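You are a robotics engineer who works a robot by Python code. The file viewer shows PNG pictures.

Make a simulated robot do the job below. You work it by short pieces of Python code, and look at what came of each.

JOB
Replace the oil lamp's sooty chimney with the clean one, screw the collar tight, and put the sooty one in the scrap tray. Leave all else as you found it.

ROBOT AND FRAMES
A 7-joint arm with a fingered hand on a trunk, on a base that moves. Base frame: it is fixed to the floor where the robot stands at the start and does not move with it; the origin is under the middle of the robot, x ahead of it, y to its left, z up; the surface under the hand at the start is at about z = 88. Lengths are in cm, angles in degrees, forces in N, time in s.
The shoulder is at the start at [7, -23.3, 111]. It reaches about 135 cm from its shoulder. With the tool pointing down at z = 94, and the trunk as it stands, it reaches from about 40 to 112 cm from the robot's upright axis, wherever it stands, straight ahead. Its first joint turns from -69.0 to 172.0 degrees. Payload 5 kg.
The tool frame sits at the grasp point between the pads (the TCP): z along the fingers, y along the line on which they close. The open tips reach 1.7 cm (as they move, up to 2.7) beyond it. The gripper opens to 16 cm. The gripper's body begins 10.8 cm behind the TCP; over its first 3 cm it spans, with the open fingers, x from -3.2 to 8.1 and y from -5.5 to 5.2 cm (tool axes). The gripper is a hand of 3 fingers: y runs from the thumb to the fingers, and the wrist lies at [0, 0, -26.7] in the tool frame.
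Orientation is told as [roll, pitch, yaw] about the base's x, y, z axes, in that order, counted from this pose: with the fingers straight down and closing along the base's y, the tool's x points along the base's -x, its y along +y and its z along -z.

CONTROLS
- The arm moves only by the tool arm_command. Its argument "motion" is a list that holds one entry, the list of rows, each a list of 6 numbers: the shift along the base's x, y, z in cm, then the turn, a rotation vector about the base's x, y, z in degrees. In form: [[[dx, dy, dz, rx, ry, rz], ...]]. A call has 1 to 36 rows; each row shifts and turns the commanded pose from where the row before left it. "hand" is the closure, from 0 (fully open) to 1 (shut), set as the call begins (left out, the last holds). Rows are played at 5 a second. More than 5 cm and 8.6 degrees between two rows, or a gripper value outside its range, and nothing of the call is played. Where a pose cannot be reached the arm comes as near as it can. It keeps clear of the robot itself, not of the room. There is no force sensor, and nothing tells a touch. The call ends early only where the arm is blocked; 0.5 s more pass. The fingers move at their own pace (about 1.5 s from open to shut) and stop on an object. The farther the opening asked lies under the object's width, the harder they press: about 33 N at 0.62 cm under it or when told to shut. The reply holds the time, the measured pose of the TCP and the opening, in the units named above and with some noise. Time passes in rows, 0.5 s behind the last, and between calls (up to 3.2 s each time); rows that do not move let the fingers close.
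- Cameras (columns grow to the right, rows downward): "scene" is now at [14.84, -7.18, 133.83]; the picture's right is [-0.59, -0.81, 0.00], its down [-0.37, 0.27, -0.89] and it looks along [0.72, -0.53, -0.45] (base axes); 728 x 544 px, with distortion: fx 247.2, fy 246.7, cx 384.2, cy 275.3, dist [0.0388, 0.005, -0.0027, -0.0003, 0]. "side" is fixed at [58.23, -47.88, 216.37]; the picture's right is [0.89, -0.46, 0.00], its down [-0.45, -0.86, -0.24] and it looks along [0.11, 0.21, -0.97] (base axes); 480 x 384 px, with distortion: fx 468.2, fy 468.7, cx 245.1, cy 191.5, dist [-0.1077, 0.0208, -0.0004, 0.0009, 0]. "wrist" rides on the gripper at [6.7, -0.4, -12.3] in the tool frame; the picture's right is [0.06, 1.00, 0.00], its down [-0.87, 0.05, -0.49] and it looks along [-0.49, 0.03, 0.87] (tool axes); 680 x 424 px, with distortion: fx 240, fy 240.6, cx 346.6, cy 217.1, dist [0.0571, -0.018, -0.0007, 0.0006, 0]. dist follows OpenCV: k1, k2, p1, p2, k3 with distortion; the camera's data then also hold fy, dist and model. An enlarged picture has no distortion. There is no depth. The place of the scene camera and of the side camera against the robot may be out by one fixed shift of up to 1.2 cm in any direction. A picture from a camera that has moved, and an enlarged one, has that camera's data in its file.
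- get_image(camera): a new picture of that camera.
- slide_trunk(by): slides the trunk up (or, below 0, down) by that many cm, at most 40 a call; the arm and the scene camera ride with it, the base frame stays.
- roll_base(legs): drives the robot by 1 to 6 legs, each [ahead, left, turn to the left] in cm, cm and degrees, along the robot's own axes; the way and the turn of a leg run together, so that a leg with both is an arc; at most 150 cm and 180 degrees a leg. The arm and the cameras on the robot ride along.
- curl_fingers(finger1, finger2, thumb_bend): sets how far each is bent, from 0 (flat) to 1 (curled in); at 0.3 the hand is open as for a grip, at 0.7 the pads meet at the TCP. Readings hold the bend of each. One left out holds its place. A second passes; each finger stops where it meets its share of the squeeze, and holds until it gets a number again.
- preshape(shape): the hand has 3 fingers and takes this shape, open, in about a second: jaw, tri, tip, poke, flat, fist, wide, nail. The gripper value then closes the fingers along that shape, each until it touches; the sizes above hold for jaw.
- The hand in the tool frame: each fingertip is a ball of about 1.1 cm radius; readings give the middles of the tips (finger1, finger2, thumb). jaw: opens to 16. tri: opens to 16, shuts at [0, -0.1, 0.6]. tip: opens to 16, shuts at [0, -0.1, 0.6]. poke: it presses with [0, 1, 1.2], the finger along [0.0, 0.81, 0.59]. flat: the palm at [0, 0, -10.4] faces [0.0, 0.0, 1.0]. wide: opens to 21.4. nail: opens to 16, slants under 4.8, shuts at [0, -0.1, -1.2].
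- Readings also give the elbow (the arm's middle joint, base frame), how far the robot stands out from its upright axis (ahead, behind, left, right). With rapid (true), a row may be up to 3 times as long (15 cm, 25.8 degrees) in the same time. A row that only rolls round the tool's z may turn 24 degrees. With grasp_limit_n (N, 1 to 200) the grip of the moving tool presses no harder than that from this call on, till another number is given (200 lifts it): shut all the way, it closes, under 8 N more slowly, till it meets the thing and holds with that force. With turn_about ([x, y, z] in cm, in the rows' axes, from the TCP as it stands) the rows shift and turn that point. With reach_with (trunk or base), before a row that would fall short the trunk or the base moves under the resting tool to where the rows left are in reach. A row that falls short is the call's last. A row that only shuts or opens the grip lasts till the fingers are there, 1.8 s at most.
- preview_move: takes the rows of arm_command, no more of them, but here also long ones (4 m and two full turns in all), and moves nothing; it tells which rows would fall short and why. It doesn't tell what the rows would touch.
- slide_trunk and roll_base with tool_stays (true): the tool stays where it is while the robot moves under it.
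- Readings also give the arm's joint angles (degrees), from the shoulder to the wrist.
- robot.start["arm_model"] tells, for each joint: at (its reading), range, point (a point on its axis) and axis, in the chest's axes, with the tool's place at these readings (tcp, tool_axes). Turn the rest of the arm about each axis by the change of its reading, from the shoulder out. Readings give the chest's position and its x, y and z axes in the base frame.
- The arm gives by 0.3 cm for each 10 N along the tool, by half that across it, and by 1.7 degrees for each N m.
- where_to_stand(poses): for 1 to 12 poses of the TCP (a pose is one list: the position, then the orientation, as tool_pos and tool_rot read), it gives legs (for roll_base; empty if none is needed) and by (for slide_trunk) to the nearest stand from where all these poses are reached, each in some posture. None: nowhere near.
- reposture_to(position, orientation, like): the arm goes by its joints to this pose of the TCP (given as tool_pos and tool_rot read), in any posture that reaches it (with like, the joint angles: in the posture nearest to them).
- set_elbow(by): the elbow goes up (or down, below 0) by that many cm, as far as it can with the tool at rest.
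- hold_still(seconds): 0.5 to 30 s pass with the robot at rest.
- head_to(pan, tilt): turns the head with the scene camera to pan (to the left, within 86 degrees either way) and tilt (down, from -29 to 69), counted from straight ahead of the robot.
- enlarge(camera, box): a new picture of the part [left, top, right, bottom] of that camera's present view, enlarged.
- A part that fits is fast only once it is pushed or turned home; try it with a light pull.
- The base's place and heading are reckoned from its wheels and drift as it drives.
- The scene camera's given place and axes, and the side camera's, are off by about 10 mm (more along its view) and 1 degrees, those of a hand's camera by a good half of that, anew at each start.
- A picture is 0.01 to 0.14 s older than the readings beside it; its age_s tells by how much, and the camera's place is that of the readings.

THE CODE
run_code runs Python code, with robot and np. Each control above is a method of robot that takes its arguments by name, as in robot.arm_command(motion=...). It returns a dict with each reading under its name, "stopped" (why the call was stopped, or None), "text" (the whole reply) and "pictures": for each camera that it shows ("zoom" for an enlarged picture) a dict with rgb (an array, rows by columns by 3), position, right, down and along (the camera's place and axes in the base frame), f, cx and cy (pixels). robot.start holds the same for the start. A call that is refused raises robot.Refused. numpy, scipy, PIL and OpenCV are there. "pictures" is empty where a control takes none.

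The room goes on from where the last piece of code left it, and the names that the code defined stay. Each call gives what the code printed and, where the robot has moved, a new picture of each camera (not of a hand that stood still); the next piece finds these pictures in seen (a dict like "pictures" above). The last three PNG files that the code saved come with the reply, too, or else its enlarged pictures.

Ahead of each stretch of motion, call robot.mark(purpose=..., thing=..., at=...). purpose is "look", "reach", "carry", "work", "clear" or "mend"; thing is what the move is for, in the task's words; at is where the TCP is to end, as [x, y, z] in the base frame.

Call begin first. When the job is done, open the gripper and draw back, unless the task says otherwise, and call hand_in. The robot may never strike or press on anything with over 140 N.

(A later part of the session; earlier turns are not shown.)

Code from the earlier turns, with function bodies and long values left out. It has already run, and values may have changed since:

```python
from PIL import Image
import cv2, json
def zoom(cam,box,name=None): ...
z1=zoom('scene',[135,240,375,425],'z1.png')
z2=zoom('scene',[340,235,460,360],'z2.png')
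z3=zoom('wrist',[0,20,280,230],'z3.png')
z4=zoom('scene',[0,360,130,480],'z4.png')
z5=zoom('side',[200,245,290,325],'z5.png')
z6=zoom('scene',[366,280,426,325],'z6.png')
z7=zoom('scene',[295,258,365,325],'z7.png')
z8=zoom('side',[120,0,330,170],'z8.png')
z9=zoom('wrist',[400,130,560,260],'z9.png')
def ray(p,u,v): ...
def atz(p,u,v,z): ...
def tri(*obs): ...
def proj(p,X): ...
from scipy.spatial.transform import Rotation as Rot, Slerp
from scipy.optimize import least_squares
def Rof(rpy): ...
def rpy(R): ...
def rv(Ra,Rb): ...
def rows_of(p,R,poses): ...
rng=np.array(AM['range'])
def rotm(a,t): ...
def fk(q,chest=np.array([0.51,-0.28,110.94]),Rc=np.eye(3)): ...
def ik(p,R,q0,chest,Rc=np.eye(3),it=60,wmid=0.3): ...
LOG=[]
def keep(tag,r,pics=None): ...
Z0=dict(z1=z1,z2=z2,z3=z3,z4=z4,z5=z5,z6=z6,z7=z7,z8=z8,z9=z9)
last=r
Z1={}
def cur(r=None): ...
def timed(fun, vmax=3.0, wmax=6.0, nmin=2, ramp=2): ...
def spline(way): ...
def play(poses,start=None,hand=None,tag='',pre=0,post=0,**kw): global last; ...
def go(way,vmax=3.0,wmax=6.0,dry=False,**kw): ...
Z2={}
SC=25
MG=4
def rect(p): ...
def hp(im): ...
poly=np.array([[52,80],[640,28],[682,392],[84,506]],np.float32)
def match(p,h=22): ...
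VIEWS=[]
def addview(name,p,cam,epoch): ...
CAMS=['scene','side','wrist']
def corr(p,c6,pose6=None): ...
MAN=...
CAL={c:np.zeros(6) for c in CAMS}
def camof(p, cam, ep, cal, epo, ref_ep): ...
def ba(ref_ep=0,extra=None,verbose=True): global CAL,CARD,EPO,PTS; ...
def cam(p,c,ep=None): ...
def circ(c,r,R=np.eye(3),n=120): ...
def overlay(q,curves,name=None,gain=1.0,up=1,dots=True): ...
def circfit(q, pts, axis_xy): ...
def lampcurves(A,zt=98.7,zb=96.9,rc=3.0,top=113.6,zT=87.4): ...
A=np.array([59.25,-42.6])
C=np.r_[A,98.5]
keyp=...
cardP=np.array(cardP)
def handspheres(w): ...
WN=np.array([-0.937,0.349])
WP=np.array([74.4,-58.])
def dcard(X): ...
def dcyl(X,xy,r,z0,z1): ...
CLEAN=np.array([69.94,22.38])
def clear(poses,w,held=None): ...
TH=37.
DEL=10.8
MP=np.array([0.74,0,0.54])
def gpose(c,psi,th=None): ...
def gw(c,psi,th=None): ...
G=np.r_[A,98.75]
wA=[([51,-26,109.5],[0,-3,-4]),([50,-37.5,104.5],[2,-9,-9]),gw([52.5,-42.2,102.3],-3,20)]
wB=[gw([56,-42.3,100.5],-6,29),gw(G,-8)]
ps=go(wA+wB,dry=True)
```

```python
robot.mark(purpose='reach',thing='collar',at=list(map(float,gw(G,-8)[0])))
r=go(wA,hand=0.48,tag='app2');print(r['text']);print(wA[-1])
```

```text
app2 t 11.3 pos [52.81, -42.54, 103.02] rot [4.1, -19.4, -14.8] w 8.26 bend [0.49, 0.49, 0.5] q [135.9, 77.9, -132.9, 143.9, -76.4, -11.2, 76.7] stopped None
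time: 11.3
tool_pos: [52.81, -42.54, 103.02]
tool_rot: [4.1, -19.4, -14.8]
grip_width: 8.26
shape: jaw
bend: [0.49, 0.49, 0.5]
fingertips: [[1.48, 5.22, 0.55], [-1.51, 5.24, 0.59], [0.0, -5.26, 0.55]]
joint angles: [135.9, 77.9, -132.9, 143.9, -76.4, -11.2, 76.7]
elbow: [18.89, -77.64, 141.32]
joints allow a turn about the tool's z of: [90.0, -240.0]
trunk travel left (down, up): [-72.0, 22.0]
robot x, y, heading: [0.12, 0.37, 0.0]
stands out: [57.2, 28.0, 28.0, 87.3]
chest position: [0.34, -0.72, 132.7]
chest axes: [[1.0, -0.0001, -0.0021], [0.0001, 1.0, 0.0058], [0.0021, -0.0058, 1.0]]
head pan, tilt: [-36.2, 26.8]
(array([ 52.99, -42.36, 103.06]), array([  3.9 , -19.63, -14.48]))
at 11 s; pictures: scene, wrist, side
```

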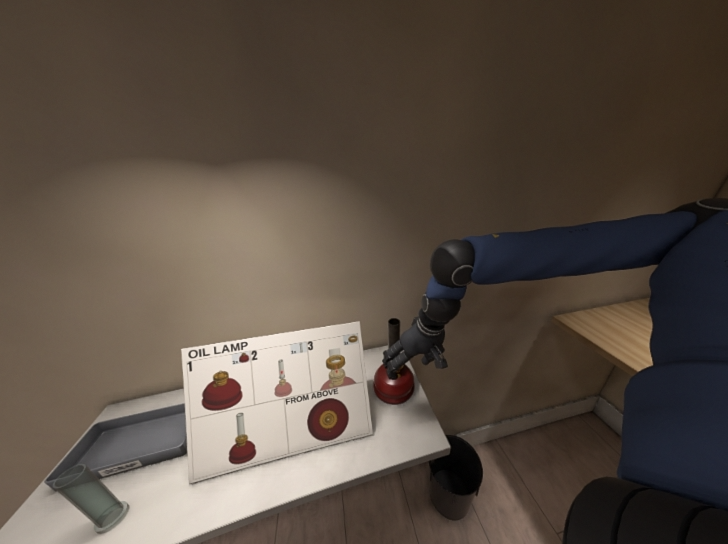

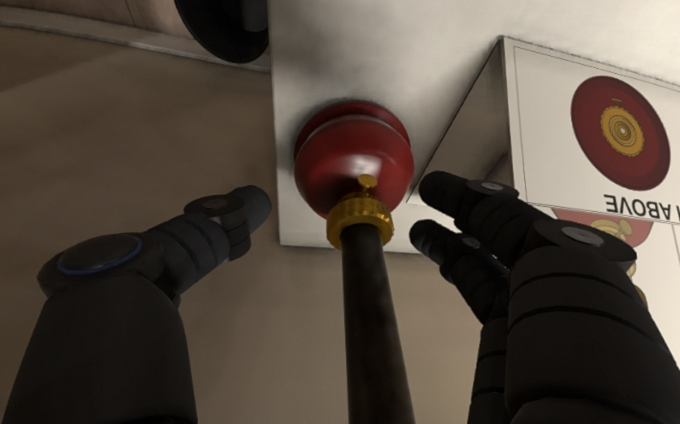

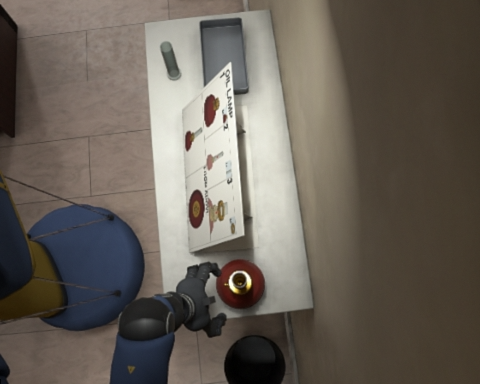

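```python
LOG[-1]['pictures']=dict(seen);r3=last
Z3={}
Z3['w_card']=zoom('wrist',[490,25,680,235]);Z3['w_lamp']=zoom('wrist',[215,130,475,290]);Z3['d_hand']=zoom('side',[175,255,275,340]);Z3['s_hand']=zoom('scene',[350,300,470,410])
Z3['s_cardL']=zoom('scene',[175,335,300,490]);Z3['s_cardR']=zoom('scene',[270,315,385,460])
addview('3w_card',Z3['w_card'],'wrist',0);addview('3s_cardL',Z3['s_cardL'],'scene',0);addview('3s_cardR',Z3['s_cardR'],'scene',0)
def tipsW(r):
    p,R=cur(r);return p+np.array(r['fingertips'])@R.T
def ballcurve(q,c,rad=1.1):
    d=c-q['position'];L=np.linalg.norm(d);d=d/L;a=np.cross(d,[0.3,0.2,1]);a/=np.linalg.norm(a);b=np.cross(d,a)
    return circ(c-d*rad*rad/L,rad*np.sqrt(1-(rad/L)**2),np.stack([a,b,d],1),60)
def collarcurves(c,R=np.eye(3)):
    # c: middle of the collar's top face
    z=R[:,2];return [np.r_[circ(c,2.72,R),circ(c,1.82,R)],circ(c-1.77*z,2.92,R)]
def show(Z,keys,r,curves,gain=1.8,up={'s':1,'d':2,'w':2}):
    for k,n in zip(keys,'abc'):
        q=cam(Z[k],{'s':'scene','w':'wrist','d':'side'}[k[0]])
        overlay(q,curves+[np.concatenate([ballcurve(q,t) for t in tipsW(r)])],n+'.png',gain,up[k[0]])
show(Z3,['w_lamp','d_hand','s_hand'],r3,collarcurves(np.r_[A,99.37])+[circ([*A,113.6],1.7)])
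```

```text
3w_card 0
3s_cardL 62
3s_cardR 54
at 11 s; pictures: a.png, b.png, c.png
```

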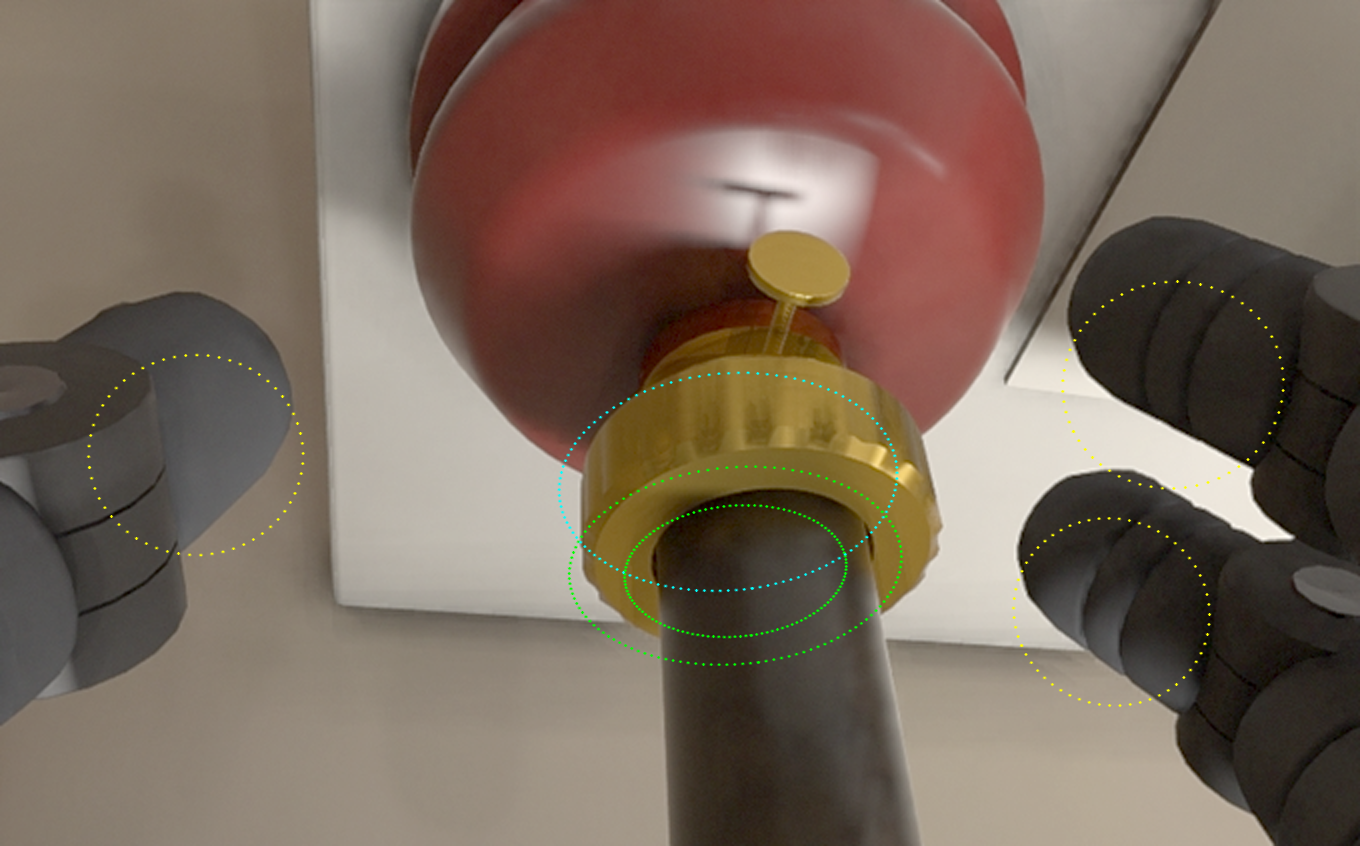

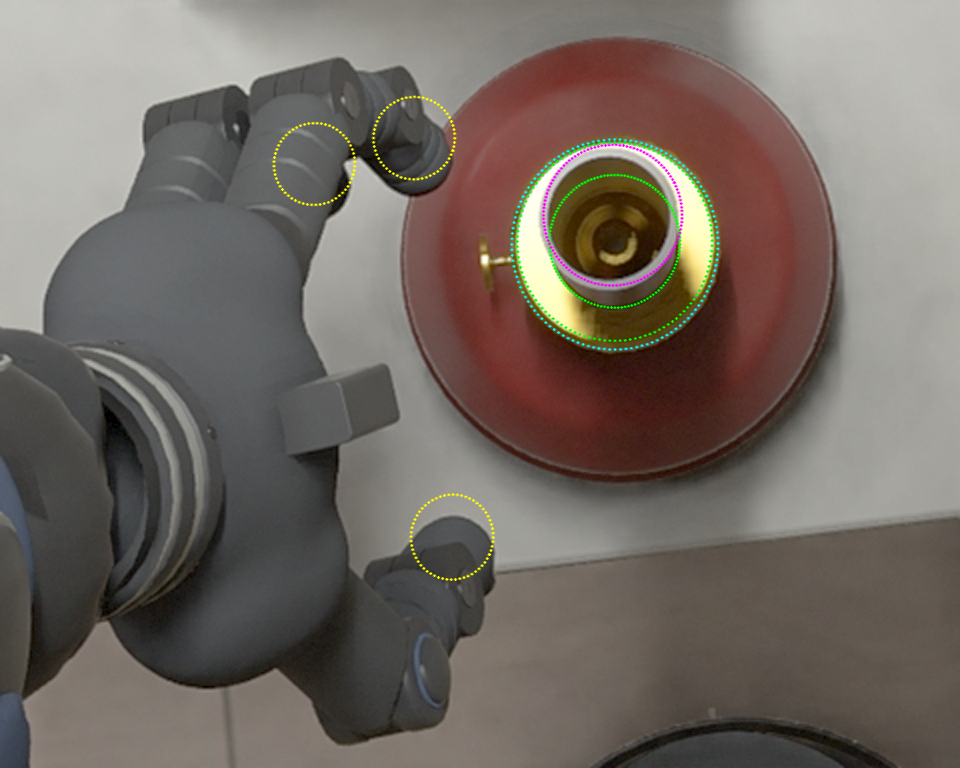

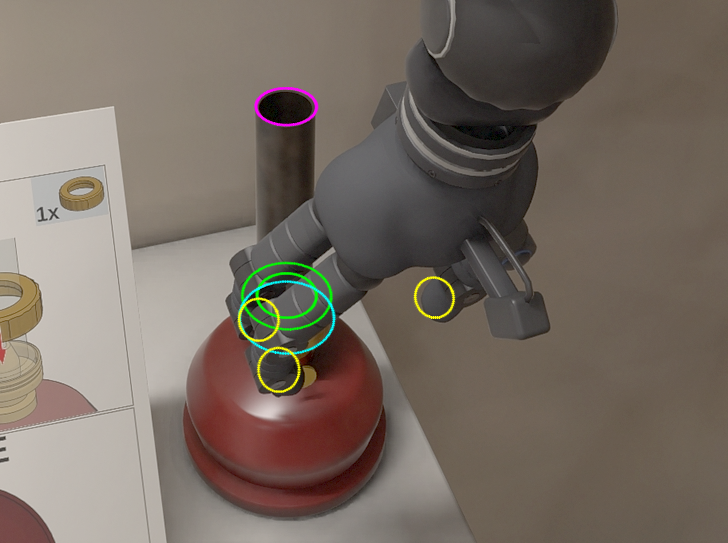

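```python
p3,R3=cur(r3)
bx=tri((cam(Z3['d_hand'],'side'),386/2,365/2),(cam(Z3['s_hand'],'scene'),391,85));print('block corner',bx,R3.T@(bx[0]-p3))
im,ok,_=rect(Z3['w_card']);Image.fromarray(im).save('a.png')
Image.fromarray(Z3['w_card']['rgb']).save('b.png')
Z3['s_th']=zoom('scene',[385,335,455,385]);overlay(cam(Z3['s_th'],'scene'),[np.concatenate([ballcurve(cam(Z3['s_th'],'scene'),t) for t in tipsW(r3)])],'c.png',2.2);
```

```text
block corner (array([ 52.64, -43.79, 118.34]), array([0.4, 0.4])) [ -5.24  -0.22 -14.45]
at 11 s; pictures: a.png, b.png, c.png
```

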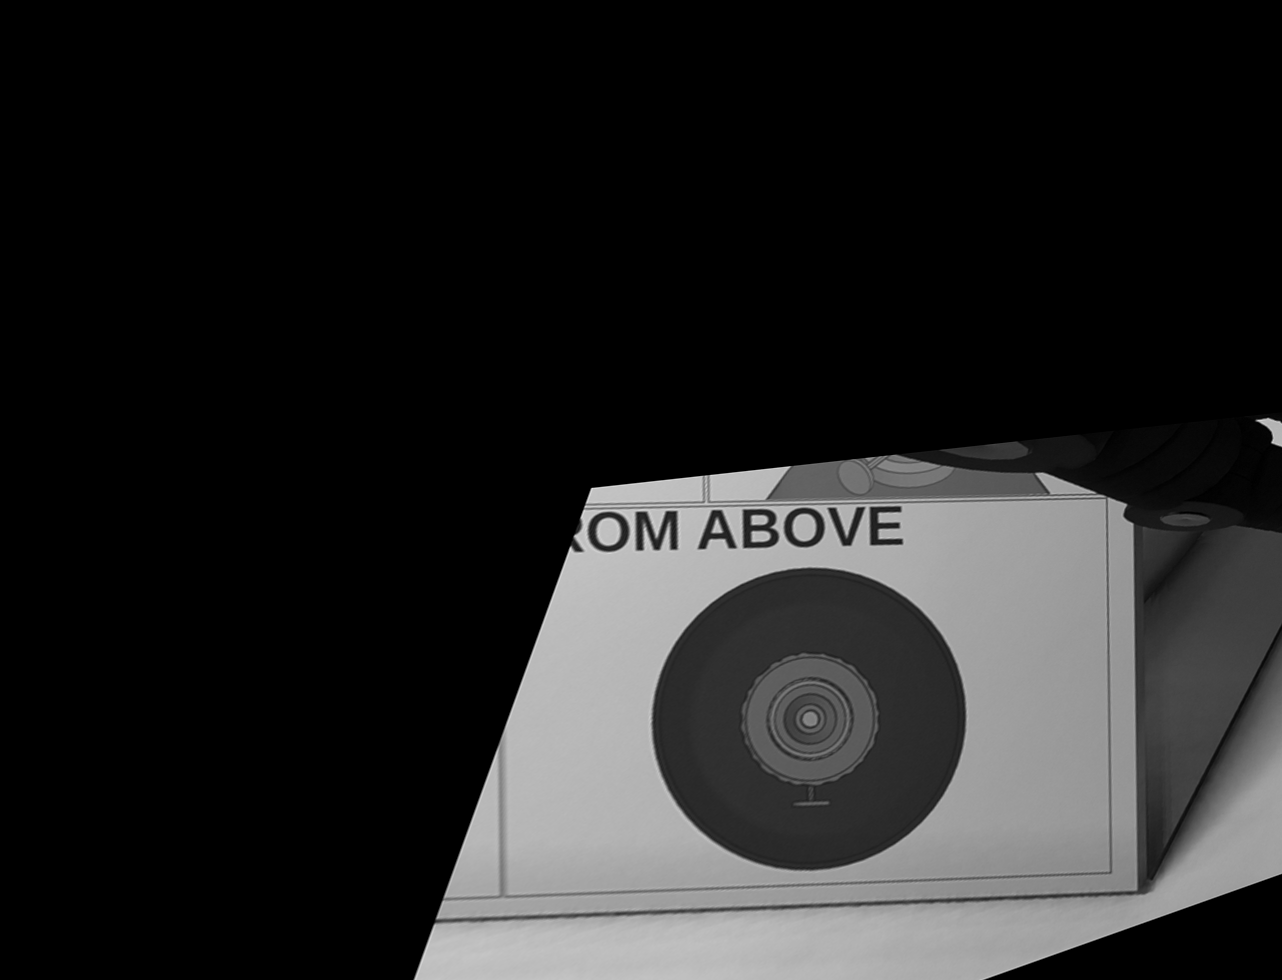

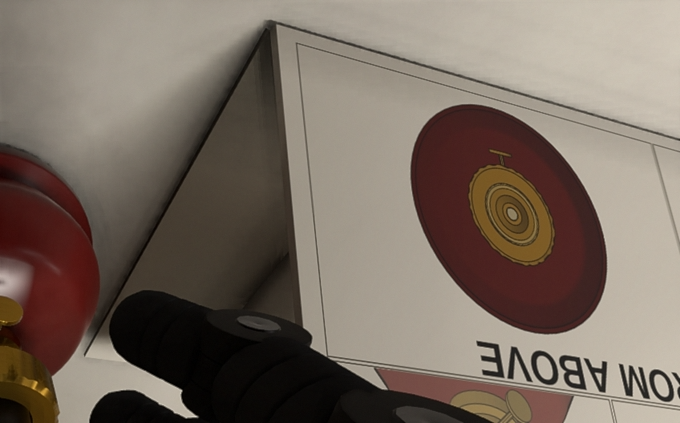

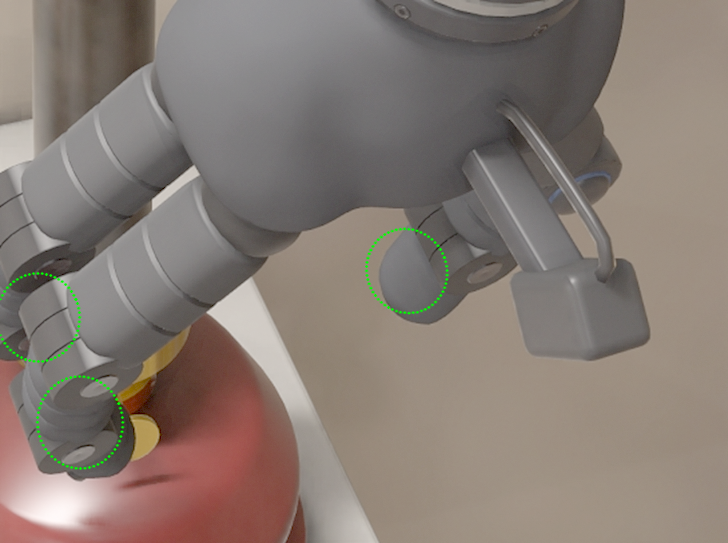

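```python
cTL,cTR,cBR,cBL=[c.copy() for c in cardP]
n_,c_=CARD
cTL,cTR,cBL=[c-n_*((c-c_)@n_) for c in (cTL,cTR,cBL)]
ex=(cTR-cTL);LW=np.linalg.norm(ex);ex/=LW;ey=(cBL-cTL);ey-=ex*(ey@ex);LH=np.linalg.norm(ey);ey/=LH
REF,REFok,m0=rect(cam(Z0['z1'],'scene'));REFh=hp(REF)
FE=cv2.goodFeaturesToTrack(REFh,400,0.005,26,mask=cv2.erode(REFok.astype(np.uint8),np.ones((51,51))),blockSize=11).reshape(-1,2)
FE=np.array([(int(x),int(y)) for x,y in FE if cv2.pointPolygonTest(poly,tuple(map(float,m0[int(y),int(x)])),False)>0]);print(len(FE))
def match(p,h=22):
    im,ok,m=rect(p);H=hp(im)
    def search(Hh,okk,S,thr):
        out=[]
        for i,(x,y) in enumerate(FE):
            if y-h-S<0 or x-h-S<0 or y+h+S+1>Hh.shape[0] or x+h+S+1>Hh.shape[1]: continue
            if not okk[y-h:y+h+1,x-h:x+h+1].all(): continue
            res=cv2.matchTemplate(Hh[y-h-S:y+h+S+1,x-h-S:x+h+S+1],REFh[y-h:y+h+1,x-h:x+h+1],cv2.TM_CCOEFF_NORMED)
            j,k=np.unravel_index(res.argmax(),res.shape)
            if res[j,k]<thr or j in(0,2*S) or k in (0,2*S): continue
            dx=.5*(res[j,k-1]-res[j,k+1])/(res[j,k-1]-2*res[j,k]+res[j,k+1]);dy=.5*(res[j-1,k]-res[j+1,k])/(res[j-1,k]-2*res[j,k]+res[j+1,k])
            out.append((i,x+k-S+dx,y+j-S+dy))
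        return np.array(out).reshape(-1,3)
    o=search(H,ok,22,0.75)
    if len(o)<6: return []
    Am,inl=cv2.estimateAffine2D(FE[o[:,0].astype(int)].astype(np.float32),o[:,1:].astype(np.float32),method=cv2.RANSAC,ransacReprojThreshold=1.5)
    if Am is None or inl.sum()<5: return []
    o=o[inl.ravel()>0];xy=o[:,1:]
    X=cTL+(xy[:,:1]/SC-MG)*ex+(xy[:,1:]/SC-MG)*ey
    return [(int(i),*uv) for i,uv in zip(o[:,0],proj(p,X))]
def addview(name,p,c,epoch=0):
    m=match(cam(p,c));print(name,len(m),end='; ')
    if m: VIEWS.append(dict(name=name,p=p,cam=c,ep=epoch,m=np.array(m)))
VIEWS=[]
q=cam(Z0['z1'],'scene');X=cTL+(FE[:,:1]/SC-MG)*ex+(FE[:,1:]/SC-MG)*ey
VIEWS.append(dict(name='ref',p=Z0['z1'],cam='scene',ep=0,m=np.c_[np.arange(len(FE)),proj(q,X)]))
for nm,Z in (('0',Z0),('1',Z1),('2',Z2),('3',Z3)):
    for k,p in Z.items():
        if 'card' in k and not (nm=='0' and k[0]=='s'): addview(nm+k,p,{'s':'scene','w':'wrist','d':'side'}[k[0]],0)
MAN=[m for m in MAN if m[0] not in('tFR','tFL') and not(m[0]=='top' and m[2]=='wrist') and m[1] is not Z0['z3']]
MAN+=[('knob',Z3['w_lamp'],'wrist',0,799/2,267/2,1.5),('top',Z3['s_hand'],'scene',0,286,107,1.5)]
T3=tipsW(r3)
TIPOBS=[(Z3['w_lamp'],'wrist',T3[2],195/2,385/2),(Z3['w_lamp'],'wrist',T3[0],1165/2,308/2),(Z3['w_lamp'],'wrist',T3[1],1105/2,553/2),
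        (Z3['d_hand'],'side',T3[2],452/2,557/2),(Z3['d_hand'],'side',T3[1],412/2,158/2),(Z3['s_th'],'scene',T3[2],420,284)]
def extra(cal,P,epo,sig=0.25):
    R=[]
    for p,c,X,u,v in TIPOBS:
        q=corr(p,cal[c]);R.append((proj(q,X)[0]-[u,v])/q['f']*((X-q['position'])@q['along'])/sig)
    return np.concatenate(R)
print();ba(extra=None);ba(extra=extra);print(extra(CAL,PTS,EPO,1).reshape(-1,2))
```

```text
128
0w_cardA 63; 0w_cardB 63; 0d_card 69; 1s_cardL 104; 1s_cardR 103; 2w_cardA 53; 2w_cardB 58; 2d_cardA 59; 2d_cardB 70; 3w_card 0; 3s_cardL 108; 3s_cardR 102; 
scene [ 0.02 -0.02  0.13  0.67 -1.08  0.42] +- [0.37 0.13 0.3  0.06 0.16 0.11]
side [-1.14 -0.58  0.19 -0.29  0.21 -0.53] +- [0.52 0.57 0.35 0.19 0.23 0.2 ]
wrist [ 0.63 -0.68  0.5   0.29  0.02 -0.01] +- [0.46 0.18 0.18 0.14 0.12 0.15]
epoch [ 0.  0.  0.  0.  0. -0.] card (array([ 0.8 , -0.34, -0.49]), array([ 65.49, -11.98, 101.18]))
ctop [ 69.79  22.98 103.07] +- [0.19 0.49 0.27]
knob [ 55.48 -40.38  96.46] +- [0.25 0.45 0.24]
top [ 59.22 -41.97 113.41] +- [0.22 0.48 0.21]
('0w_cardA', array([-0.25,  0.12]), array([0.32, 0.11]))
('0w_cardB', array([-0.16, -0.18]), array([0.27, 0.35]))
('0d_card', array([0.08, 0.21]), array([0.18, 0.24]))
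('1s_cardL', array([-0.18, -0.22]), array([0.6 , 0.39]))
('1s_cardR', array([ 0.21, -0.14]), array([0.52, 0.34]))
('2w_cardA', array([0.34, 0.05]), array([0.19, 0.23]))
('2w_cardB', array([0.13, 0.08]), array([0.22, 0.38]))
('2d_cardA', array([-0.02, -0.18]), array([0.21, 0.34]))
('2d_cardB', array([0.1 , 0.18]), array([0.17, 0.21]))
('3s_cardL', array([-0.09, -0.26]), array([0.61, 0.4 ]))
('3s_cardR', array([ 0.24, -0.19]), array([0.5 , 0.36]))
('top', 'scene', array([-0.  ,  0.11]))
('top', 'side', array([ 0.04, -0.37]))
('ctop', 'scene', array([-0.13, -0.05]))
('ctop', 'side', array([0.08, 0.21]))
('knob', 'scene', array([-1.94, -0.11]))
('knob', 'side', array([-7.3 , -2.73]))
('knob', 'wrist', array([ 0.68, -3.99]))
('knob', 'wrist', array([-3.72,  0.99]))
('top', 'scene', array([ 0.47, -0.11]))
scene [ 0.16 -0.24  0.27  0.72 -1.05  0.46] +- [0.13 0.12 0.17 0.06 0.12 0.08]
side [-0.83 -0.43 -0.1  -0.29  0.21 -0.48] +- [0.45 0.4  0.3  0.19 0.22 0.15]
wrist [ 0.38 -0.42  0.45  0.34 -0.06  0.04] +- [0.13 0.14 0.14 0.14 0.11 0.1 ]
epoch [0. 0. 0. 0. 0. 0.] card (array([ 0.8 , -0.34, -0.49]), array([ 65.64, -12.04, 101.09]))
ctop [ 70.02  22.71 103.2 ] +- [0.19 0.16 0.25]
knob [ 55.57 -40.68  96.64] +- [0.18 0.18 0.22]
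top [ 59.37 -42.3  113.56] +- [0.14 0.14 0.18]
('0w_cardA', array([-0.29,  0.09]), array([0.28, 0.1 ]))
('0w_cardB', array([-0.18, -0.17]), array([0.2 , 0.25]))
('0d_card', array([0.11, 0.27]), array([0.16, 0.24]))
('1s_cardL', array([-0.25, -0.27]), array([0.68, 0.48]))
('1s_cardR', array([ 0.2 , -0.19]), array([0.59, 0.42]))
('2w_cardA', array([0.41, 0.15]), array([0.19, 0.22]))
('2w_cardB', array([ 0.17, -0.02]), array([0.24, 0.36]))
('2d_cardA', array([-0.05, -0.26]), array([0.19, 0.41]))
('2d_cardB', array([0.13, 0.25]), array([0.14, 0.21]))
('3s_cardL', array([-0.15, -0.31]), array([0.7 , 0.48]))
('3s_cardR', array([ 0.23, -0.23]), array([0.57, 0.44]))
('top', 'scene', array([-0.18,  0.21]))
('top', 'side', array([-0.02, -0.23]))
('ctop', 'scene', array([-0.18, -0.06]))
('ctop', 'side', array([0.12, 0.29]))
('knob', 'scene', array([-1.34, -0.29]))
('knob', 'side', array([-8.46, -2.61]))
('knob', 'wrist', array([ 1.02, -4.1 ]))
('knob', 'wrist', array([-3.19,  1.01]))
('top', 'scene', array([ 0.48, -0.24]))
[[-0.28  0.6 ]
 [-0.16  0.66]
 [-0.17  0.55]
 [-0.07 -0.13]
 [-0.01 -0.18]
 [-0.03 -0.38]]
at 11 s; pictures: none, as the robot has not moved
```

```python
q=cam(Z3['w_card'],'wrist');im,ok,_=rect(q)
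REF2,_,_=rect(cam(Z0['z1'],'scene'))
Image.fromarray(np.dstack([im,REF2,REF2])[400:,400:]).save('a.png')
print({k:v for k,v in Z3['w_card'].items() if k!='rgb'});print({k:v for k,v in LOG[-1]['pictures']['wrist'].items() if k!='rgb'})
for L in LOG:
    if 'wrist' in L['pictures']:
        p,R=cur(L);w=L['pictures']['wrist'];print(L['tag'],R.T@(w['position']-p),np.round(R.T@w['along'],4),np.round(R.T@w['right'],4))
```

```text
{'position': array([ 42.44, -41.08, 112.35]), 'right': array([0.17, 0.98, 0.05]), 'down': array([ 0.64, -0.15,  0.75]), 'along': array([ 0.75, -0.1 , -0.66]), 'f': 502.6, 'cx': -40.5, 'cy': 386.4, 'age_s': 0.031}
{'position': array([ 42.44, -41.08, 112.35]), 'right': array([0.17, 0.98, 0.05]), 'down': array([ 0.64, -0.15,  0.75]), 'along': array([ 0.75, -0.1 , -0.66]), 'f': 240.0, 'cx': 346.6, 'cy': 217.1, 'fy': 240.6, 'dist': array([ 0.06, -0.02, -0.  ,  0.  ,  0.  ]), 'model': 'radial', 'age_s': 0.031}
start [  6.57  -0.28 -12.35] [-0.49  0.03  0.87] [ 0.06  1.   -0.  ]
trunk [  6.57  -0.28 -12.37] [-0.49  0.03  0.87] [ 0.06  1.   -0.  ]
app1 [  6.72  -0.37 -12.28] [-0.49  0.03  0.87] [0.06 1.   0.  ]
app2 [  6.71  -0.36 -12.31] [-0.49  0.03  0.87] [0.06 1.   0.  ]
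at 11 s; pictures: a.png
```

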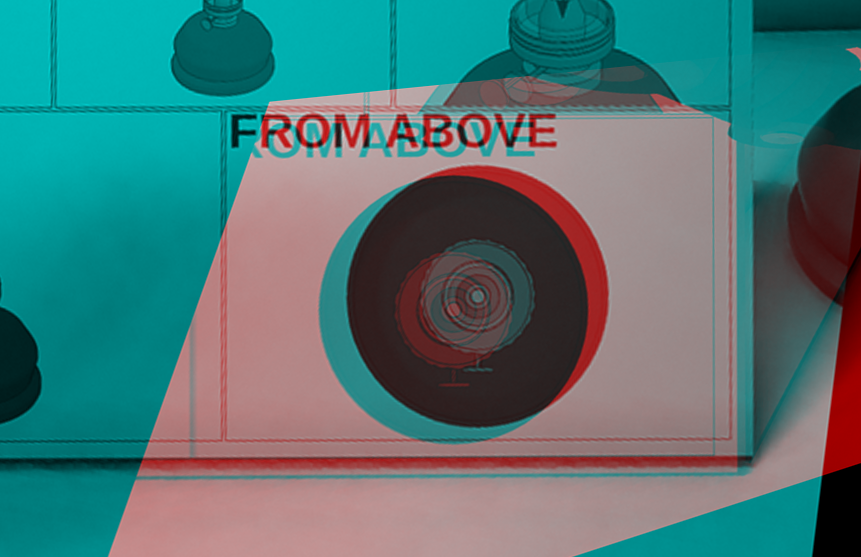

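```python
def match(p,h=22):
    im,ok,m=rect(p);H=hp(im)
    def search(Hh,okk,S,thr):
        out=[]
        for i,(x,y) in enumerate(FE):
            if y-h-S<0 or x-h-S<0 or y+h+S+1>Hh.shape[0] or x+h+S+1>Hh.shape[1]: continue
            if not okk[y-h:y+h+1,x-h:x+h+1].all(): continue
            res=cv2.matchTemplate(Hh[y-h-S:y+h+S+1,x-h-S:x+h+S+1],REFh[y-h:y+h+1,x-h:x+h+1],cv2.TM_CCOEFF_NORMED)
            j,k=np.unravel_index(res.argmax(),res.shape)
            if res[j,k]<thr or j in(0,2*S) or k in (0,2*S): continue
            dx=.5*(res[j,k-1]-res[j,k+1])/(res[j,k-1]-2*res[j,k]+res[j,k+1]);dy=.5*(res[j-1,k]-res[j+1,k])/(res[j-1,k]-2*res[j,k]+res[j+1,k])
            out.append((i,x+k-S+dx,y+j-S+dy))
        return np.array(out).reshape(-1,3)
    o=search(H,ok,50,0.6)
    if len(o)<6: return []
    Am,inl=cv2.estimateAffine2D(FE[o[:,0].astype(int)].astype(np.float32),o[:,1:].astype(np.float32),method=cv2.RANSAC,ransacReprojThreshold=2.5)
    if Am is None or inl.sum()<5: return []
    sz=H.shape[::-1];fl=cv2.INTER_LINEAR|cv2.WARP_INVERSE_MAP
    o=search(cv2.warpAffine(H,Am,sz,flags=fl),cv2.warpAffine(ok.astype(np.uint8),Am,sz,flags=fl)>0,5,0.8)
    if len(o)<5: return []
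    xy=o[:,1:]@Am[:,:2].T+Am[:,2]
    X=cTL+(xy[:,:1]/SC-MG)*ex+(xy[:,1:]/SC-MG)*ey
    return [(int(i),*uv) for i,uv in zip(o[:,0],proj(p,X))]
addview('3w_card',Z3['w_card'],'wrist')
ba(extra=extra);print(extra(CAL,PTS,EPO,1).reshape(-1,2))
```

```text
3w_card 26; scene [-0.   -0.06  0.72  0.27 -1.1   0.13] +- [0.11 0.12 0.14 0.04 0.1  0.06]
side [-0.04 -1.24  1.17 -0.73 -0.45 -0.2 ] +- [0.41 0.43 0.27 0.2  0.2  0.14]
wrist [ 0.53 -0.6   0.96  1.19  0.02  0.13] +- [0.13 0.12 0.11 0.11 0.1  0.07]
epoch [-0. -0.  0.  0.  0.  0.] card (array([ 0.79, -0.34, -0.51]), array([ 65.5 , -11.99, 101.17]))
ctop [ 69.68  22.84 102.44] +- [0.19 0.16 0.21]
knob [ 55.46 -40.4   96.16] +- [0.13 0.13 0.16]
top [ 59.13 -41.86 113.03] +- [0.15 0.14 0.16]
('0w_cardA', array([-0.57, -0.  ]), array([0.87, 0.19]))
('0w_cardB', array([-0.8 , -0.12]), array([0.51, 0.28]))
('0d_card', array([-0.16,  0.15]), array([0.15, 0.31]))
('1s_cardL', array([-0.13, -0.28]), array([0.2 , 0.61]))
('1s_cardR', array([-0.06,  0.1 ]), array([0.13, 0.52]))
('2w_cardA', array([ 0.84, -0.08]), array([0.18, 0.25]))
('2w_cardB', array([1.32, 0.4 ]), array([0.45, 0.75]))
('2d_cardA', array([ 0.19, -0.  ]), array([0.17, 0.61]))
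('2d_cardB', array([-0.14,  0.13]), array([0.14, 0.31]))
('3s_cardL', array([-0.08, -0.33]), array([0.19, 0.64]))
('3s_cardR', array([-0.05,  0.01]), array([0.11, 0.54]))
('3w_card', array([-0.36, -0.06]), array([0.71, 0.79]))
('top', 'scene', array([ 1.23, -0.56]))
('top', 'side', array([ 0.31, -0.68]))
('ctop', 'scene', array([0.07, 0.02]))
('ctop', 'side', array([-0.05, -0.12]))
('knob', 'scene', array([ 0.19, -3.25]))
('knob', 'side', array([-0.94, -3.62]))
('knob', 'wrist', array([ 0.96, -0.18]))
('knob', 'wrist', array([-0.94, -0.55]))
('top', 'scene', array([-0.15,  0.75]))
[[-0.65  0.96]
 [-0.15  0.97]
 [-0.17  0.98]
 [ 0.48  0.12]
 [ 0.49 -0.02]
 [ 0.11 -0.98]]
at 11 s; pictures: none, as the robot has not moved
```

```python
# group pictures by stand: each arm stand gets a small pose error (about its TCP), each head stand too
STAND={}
def reg(Z,k,r):
    STAND[k]=dict(p=cur(r)[0],r=r)
    for p in Z.values(): p['stand']=k
for p in (z1,z2,z3,z4,z5,z6,z7,z8,z9): p['stand']=0
reg(Z0,0,LOG[0]);reg(Z1,1,LOG[1]);reg(Z2,2,LOG[2]);reg(Z3,3,r3)
def armfix(k,e):
    Q=Rot.from_rotvec(e[3:],degrees=True).as_matrix();p=STAND[k]['p'];return np.r_[p+e[:3]-Q@p,e[3:]]
def app(e6,X): return Rot.from_rotvec(e6[3:],degrees=True).apply(X)+e6[:3]
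TIPOBS=[(Z3['w_lamp'],'wrist',2,195/2,385/2),(Z3['w_lamp'],'wrist',0,1165/2,308/2),(Z3['w_lamp'],'wrist',1,1105/2,553/2),
        (Z3['d_hand'],'side',2,452/2,557/2),(Z3['d_hand'],'side',1,412/2,158/2),(Z3['s_th'],'scene',2,420,284),(Z2['w_lamp'],'wrist',2,1045/2,600/2),(Z1['s_hand'],'scene',2,562,296)]
AE={k:np.zeros(6) for k in STAND};HE={k:np.zeros(6) for k in STAND}
def camx(p,c,cal,ae,he):
    k=p.get('stand')
    if c=='wrist' and k in ae: return corr(p,cal[c],armfix(k,ae[k]))
    if c=='scene' and k in he: return corr(corr(p,cal[c]),he[k])
    return corr(p,cal[c])
def ba2(sa=(.4,.4),sh=(.05,.05),verbose=1):
    global CAL,PTS,AE,HE,CARD
    names=sorted({m[0] for m in MAN});ks=sorted(STAND);nF=len(FE);nk=len(ks)
    x0=np.r_[np.concatenate([CAL[c] for c in CAMS]),np.zeros(3),np.concatenate([PTS[n] if n in PTS else tri(*[(m[1],m[4],m[5]) for m in MAN if m[0]==n])[0] for n in names]),np.zeros(12*nk)]
    refuv=VIEWS[0]['m'][:,1:];pr=VIEWS[0]['p'];dn=np.c_[(refuv[:,0]-pr['cx'])/pr['f'],(refuv[:,1]-pr['cy'])/pr['f'],np.ones(nF)]
    n0=np.cross(ex,ey);c0=cTL+ex*LW/2+ey*LH/2;o=21+3*len(names)
    def unpack(x): return {c:x[6*i:6*i+6] for i,c in enumerate(CAMS)},x[18:21],{n:x[21+3*i:24+3*i] for i,n in enumerate(names)},{k:x[o+12*i:o+12*i+6] for i,k in enumerate(ks)},{k:x[o+12*i+6:o+12*i+12] for i,k in enumerate(ks)}
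    def res(x,parts=False):
        cal,pl,P,ae,he=unpack(x);R=[];info=[]
        q=camx(pr,'scene',cal,ae,he);d=dn@np.stack([q['right'],q['down'],q['along']]);n=n0+pl[0]/57*ex+pl[1]/57*ey;n/=np.linalg.norm(n);c=c0+pl[2]*n0
        X=q['position']+d*(((c-q['position'])@n)/(d@n))[:,None]
        for V in VIEWS[1:]:
            m=V['m'];e=proj(camx(V['p'],V['cam'],cal,ae,he),X[m[:,0].astype(int)])-m[:,1:];info.append((V['name'],e.mean(0),e.std(0)))
            R.append(e.ravel()/(V['p']['f']*0.0004*np.sqrt(len(m)/8)))
        for nme,p,c_,ep,u,v,s in MAN:
            e=proj(camx(p,c_,cal,ae,he),P[nme])[0]-[u,v];R.append(e/s);info.append((nme,c_,e))
        for p,c_,i,u,v in TIPOBS:
            k=p['stand'];T=app(armfix(k,ae[k]),tipsW(STAND[k]['r'])[i]);q=camx(p,c_,cal,ae,he)
            e=(proj(q,T)[0]-[u,v])/q['f']*((T-q['position'])@q['along']);R.append(e/.2);info.append(('tip',k,c_,i,e))
        for c_,sp,sr in (('scene',.8,.7),('side',.8,.7),('wrist',.35,.4)): R.append(cal[c_]/np.r_[[sp]*3,[sr]*3])
        for k in ks: R.append(ae[k]/np.repeat(sa,3));R.append(he[k]/np.repeat(sh,3))
        return (info,n,c) if parts else np.concatenate(R)
    s=least_squares(res,x0,loss='soft_l1');CAL,pl,PTS,AE,HE=unpack(s.x);info,n,c=res(s.x,True);CARD=(n,c)
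    sd=np.sqrt(np.diag(np.linalg.inv(s.jac.T@s.jac)));print('cost',s.cost)
    if verbose:
        for i,c in enumerate(CAMS): print(c,CAL[c],'+-',sd[6*i:6*i+6])
        for i,n in enumerate(names): print(n,PTS[n],'+-',sd[21+3*i:24+3*i])
        for k in ks: print('stand',k,AE[k],HE[k])
        if verbose>1:
            for t in info: print(t)
ba2(verbose=2)
```

```text
cost 35.649213855024236
scene [-0.23 -1.03  0.44  0.35 -0.67  0.46] +- [0.33 0.28 0.29 0.17 0.3  0.22]
side [-0.33 -0.55  0.28 -0.37 -0.06 -0.3 ] +- [0.43 0.42 0.38 0.2  0.21 0.32]
wrist [ 0.13  0.24  0.38  0.61 -0.04  0.26] +- [0.1  0.11 0.15 0.3  0.27 0.3 ]
ctop [ 70.01  22.22 103.89] +- [0.39 0.28 0.35]
knob [ 55.87 -40.94  96.88] +- [0.28 0.24 0.29]
top [ 59.36 -42.28 113.97] +- [0.28 0.23 0.28]
stand 0 [-0.27 -0.11 -0.12 -0.06  0.14 -0.02] [-0.01  0.01  0.02  0.   -0.01  0.  ]
stand 1 [ 0.22  0.02  0.32 -0.04 -0.    0.03] [ 0.01 -0.   -0.01  0.    0.   -0.  ]
stand 2 [-0.1   0.07 -0.11  0.09  0.09 -0.05] [-0. -0.  0.  0. -0. -0.]
stand 3 [-0.02 -0.08 -0.09  0.12  0.17 -0.14] [ 0.   -0.01 -0.01 -0.    0.    0.  ]
('0w_cardA', array([-0.  ,  0.02]), array([0.18, 0.1 ]))
('0w_cardB', array([ 0.01, -0.02]), array([0.08, 0.14]))
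('0d_card', array([-0.04, -0.01]), array([0.07, 0.17]))
('1s_cardL', array([0., 0.]), array([0.1 , 0.09]))
('1s_cardR', array([-0.  , -0.01]), array([0.08, 0.09]))
('2w_cardA', array([-0.02,  0.09]), array([0.14, 0.15]))
('2w_cardB', array([ 0.01, -0.09]), array([0.15, 0.15]))
('2d_cardA', array([0.04, 0.05]), array([0.11, 0.14]))
('2d_cardB', array([-0.01, -0.03]), array([0.07, 0.15]))
('3s_cardL', array([0.02, 0.01]), array([0.1, 0.1]))
('3s_cardR', array([-0.01, -0.01]), array([0.08, 0.12]))
('3w_card', array([-0.1 ,  0.01]), array([0.57, 0.24]))
('top', 'scene', array([ 0.36, -0.19]))
('top', 'side', array([-0.  ,  0.29]))
('ctop', 'scene', array([0.32, 0.11]))
('ctop', 'side', array([-0.21, -0.56]))
('knob', 'scene', array([-0.34, -2.36]))
('knob', 'side', array([ 0.42, -0.11]))
('knob', 'wrist', array([0.16, 0.05]))
('knob', 'wrist', array([-0.05, -0.93]))
('top', 'scene', array([-0.79,  0.2 ]))
('tip', 3, 'wrist', 2, array([-0.02,  0.03]))
('tip', 3, 'wrist', 0, array([0.04, 0.06]))
('tip', 3, 'wrist', 1, array([ 0.04, -0.06]))
('tip', 3, 'side', 2, array([0.02, 0.02]))
('tip', 3, 'side', 1, array([ 0.08, -0.05]))
('tip', 3, 'scene', 2, array([-0.06, -0.02]))
('tip', 2, 'wrist', 2, array([-0.03,  0.04]))
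('tip', 1, 'scene', 2, array([0.03, 0.08]))
at 11 s; pictures: none, as the robot has not moved
```

```python
def cam(p,c,ep=None): return camx(p,c,CAL,AE,HE)
def d2curve(q,X,pts):
    uv=proj(q,X);a=uv[:-1];b=uv[1:];out=[]
    for P in np.array(pts,float):
        t=np.clip(((P-a)*(b-a)).sum(1)/np.maximum(((b-a)**2).sum(1),1e-9),0,1);D=P-(a+t[:,None]*(b-a));i=np.linalg.norm(D,axis=1).argmin()
        n=np.array([-(b-a)[i,1],(b-a)[i,0]]);out.append(D[i]@n/np.linalg.norm(n))
    return np.array(out)*((X.mean(0)-q['position'])@q['along'])/q['f']
qw=cam(Z3['w_lamp'],'wrist');q6=cam(Z0['z6'],'scene');qd3=cam(Z3['d_hand'],'side')
H=lambda L:[(u/2-.25,v/2-.25) for u,v in L]
def f(x,pr=False):
    c=np.r_[x[:2],x[2]];ro,rh,rt,h=x[3:7]
    R=[d2curve(qw,circ(c,rh),H([(654,556),(700,505),(770,489),(830,503),(873,545)])),
       d2curve(qw,circ(c,rt),H([(596,560),(660,480),(770,447),(870,470),(925,545)])),
       d2curve(qw,circ(c-[0,0,h],ro),H([(590,440),(650,385),(760,355),(850,375),(910,425)])),
       d2curve(q6,circ(c,rh),[(279,222),(443,222),(361,263),(300,249),(425,248)]),
       d2curve(q6,circ(c,rt),[(361,285),(270,266),(450,268)]),
       d2curve(q6,circ(c-[0,0,h],ro),[(230,282),(492,282),(361,358),(270,335),(450,337)]),
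       d2curve(qd3,circ(c-[0,0,.2],ro),H([(514,248),(719,246),(616,141),(616,353)]))]
    if pr:
        for r_ in R: print(r_)
    return np.concatenate(R)
s=least_squares(f,[59.4,-42.25,99.8,2.92,1.82,2.72,1.77]);print(s.x);f(s.x,True)
CT=s.x[:3].copy()
show(Z3,['w_lamp','d_hand','s_hand'],r3,collarcurves(CT)+[circ([*CT[:2],PTS['top'][2]],1.7)])
```

```text
[ 59.42 -42.31  99.69   2.88   1.78   2.67   1.7 ]
[-0.05 -0.05 -0.04 -0.08  0.05]
[-0.01 -0.07 -0.   -0.06  0.01]
[ 0.04  0.01  0.02 -0.05 -0.04]
[0.04 0.02 0.03 0.06 0.04]
[0.02 0.09 0.06]
[ 0.03  0.05  0.03 -0.   -0.02]
[-0.01 -0.07 -0.06  0.07]
at 11 s; pictures: a.png, b.png, c.png
```

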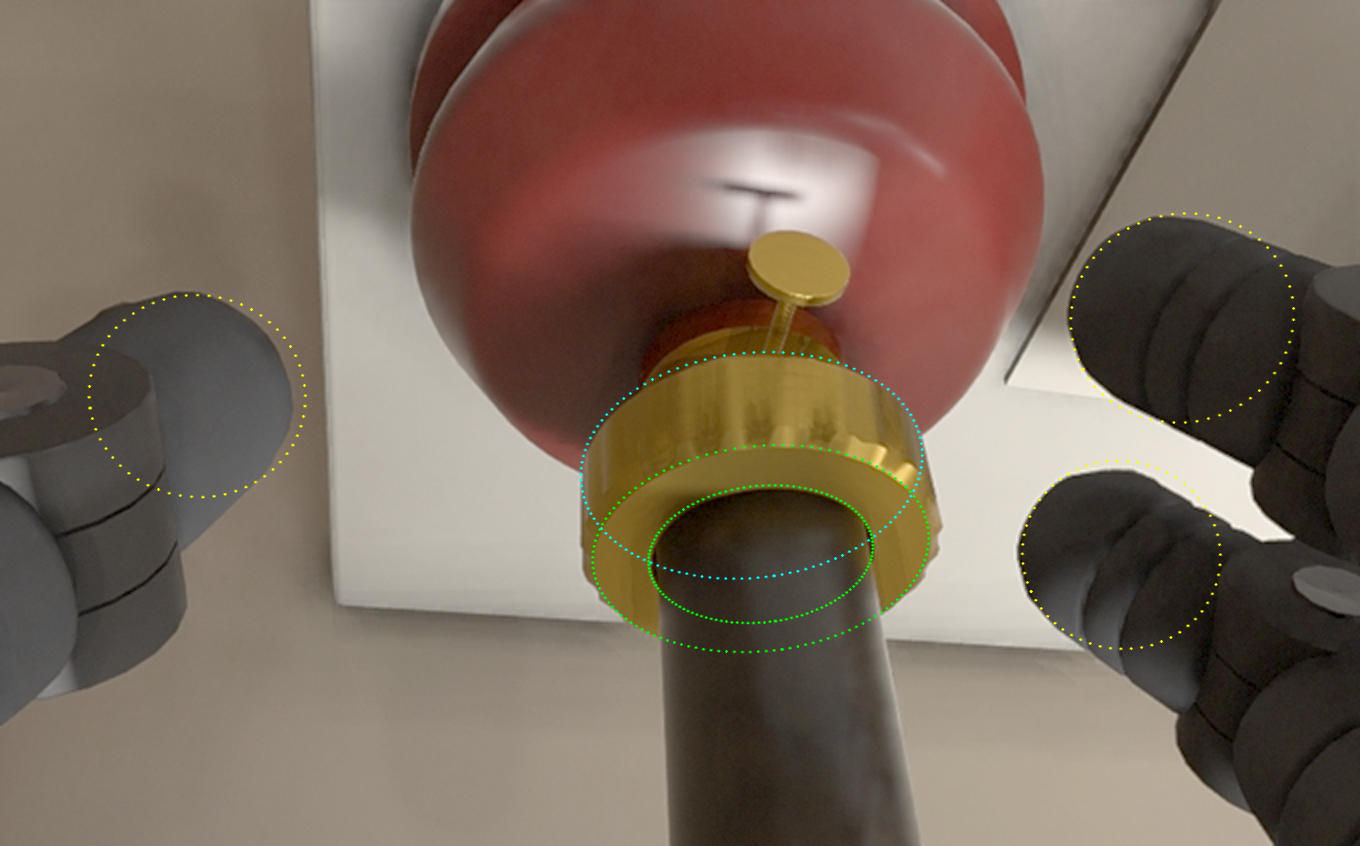

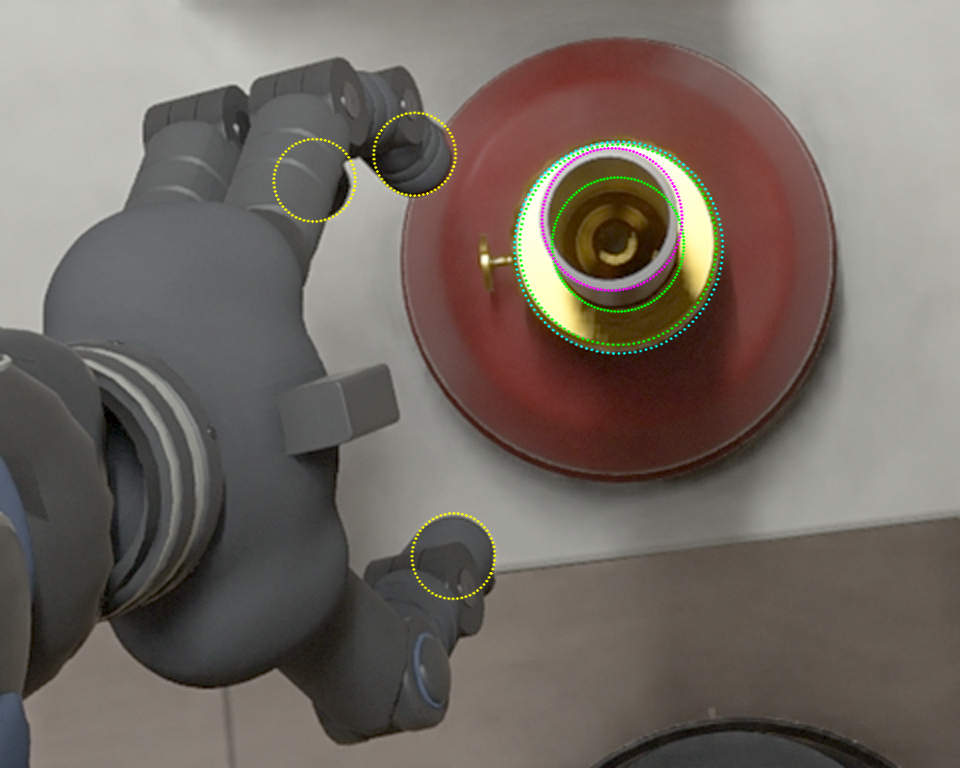

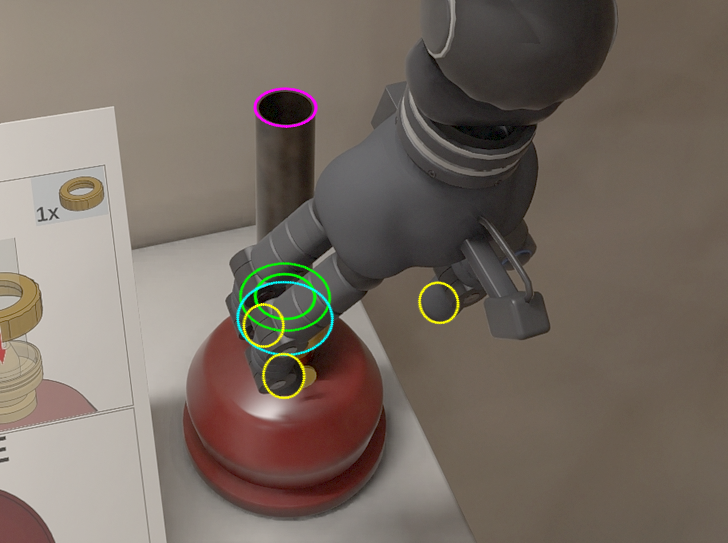

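```python
A=np.array([59.40,-42.24]);G=np.r_[A,99.15]
def handspheres(w):
    y=w/2+1.1;S=[]
    for x,s in ((1.5,1),(-1.5,1),(0,-1)):
        tip=np.array([x,s*y,.55]);k1=np.array([x,s*(y+1.3),-1.2]);k2=np.array([x,s*(y*.8+2.7),-4.5]);bs=np.array([x,s*4,-10.5])
        S+=[[*tip,1.12],[*k1,1.4],[*(k1+k2)/2,1.3]]
        for t in np.linspace(0,1,4): S.append([*(k2+(bs-k2)*t),1.6])
    for yy in (-2.8,0,2.8):
        for zz in (-13.4,-15): S.append([0,yy,zz,3.3])
    S+=[[6.9,-.3,-13,2.2],[4.5,0,-14,1.5],[-4.3,0,-13.8,1.6],[0,0,-19,3.8],[0,0,-23,4.5],[0,0,-27,5.5]]
    return np.array(S)
cardP=np.array([tri((cam(Z0['z1'],'scene'),38,72),(cam(Z2['d_clean'],'side'),372,205))[0],tri((cam(Z0['z1'],'scene'),647,18),(cam(Z0['d_card'],'side'),305,297))[0],tri((cam(Z0['z1'],'scene'),692,399),(cam(Z0['d_card'],'side'),115,358))[0],tri((cam(Z0['z1'],'scene'),73,516),(cam(Z2['d_clean'],'side'),196,381))[0]]);print(cardP)
ZT=88.3;CLEAN=PTS['ctop'][:2].copy()
def clear(poses,w,held=None):
    S=handspheres(w)
    if held is not None:S=np.r_[S,held]
    out={}
    for i,(p,R) in enumerate(poses):
        X=p+S[:,:3]@R.T;r=S[:,3]
        for k,d in dict(card=dcard(X),wall=(X[:,:2]-WP)@WN,chim=dcyl(X,A,1.7,99.7,114),collar=dcyl(X,A,2.9,98,99.7),body=np.minimum(dcyl(X,A,6.6,88,93.4),dcyl(X,A,4.5,88,95.4)),knob=np.linalg.norm(X-PTS['knob'],axis=1)-.75,clean=dcyl(X,CLEAN,1.8,88,104),table=X[:,2]-ZT).items():
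            m=(d-r).min()
            if k not in out or m<out[k][0]: out[k]=(round(float(m),1),i)
    return out
wB=[gw([56,-42.4,100.7],-5,29),gw(G,-8)]
ps=timed(spline([(cur()[0],np.array(last['tool_rot']))]+wB),2.0,5);print(len(ps),clear(ps,8.2))
pv=robot.preview_move(motion=[rows_of(*cur(),ps)]);print(pv['text'])
assert 'every row' in pv['text'] and clear(ps,8.2)['card'][0]>1.5
robot.mark(purpose='reach',thing='collar',at=list(map(float,wB[-1][0])))
r=play(ps,tag='at collar');print(wB[-1],r['fingertips'],tipsW(r))
def snap(k,boxes):
    Z={n:zoom({'s':'scene','w':'wrist','d':'side'}[n[0]],b) for n,b in boxes.items()}
    reg(Z,k,last);return Z
Z4=snap(4,{'w_lamp':[215,130,475,290],'d_hand':[190,245,290,325],'s_hand':[350,300,470,410]})
show(Z4,['w_lamp','d_hand','s_hand'],last,collarcurves(CT)+[circ([*CT[:2],PTS['top'][2]],1.7)])
```

```text
[[ 80.88   4.42 114.52]
 [ 64.54 -34.25 114.55]
 [ 50.72 -28.38  88.37]
 [ 66.9   10.15  88.65]]
6 {'card': (1.3, 5), 'wall': (17.0, 5), 'chim': (1.5, 5), 'collar': (1.1, 4), 'body': (2.6, 5), 'knob': (3.6, 2), 'clean': (55.2, 5), 'table': (9.6, 5)}
every row is in reach
fingertips at the last pose, as now bent (base frame): [[60.4, -36.8, 99.3], [62.6, -37.7, 101.1], [58.5, -47.3, 99.2]]
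Traceback (most recent call last):
  File "code26", line 28, in <module>
    assert 'every row' in pv['text'] and clear(ps,8.2)['card'][0]>1.5
           ^^^^^^^^^^^^^^^^^^^^^^^^^^^^^^^^^^^^^^^^^^^^^^^^^^^^^^^^^^
AssertionError
at 11 s; pictures: scene, wrist, side
```

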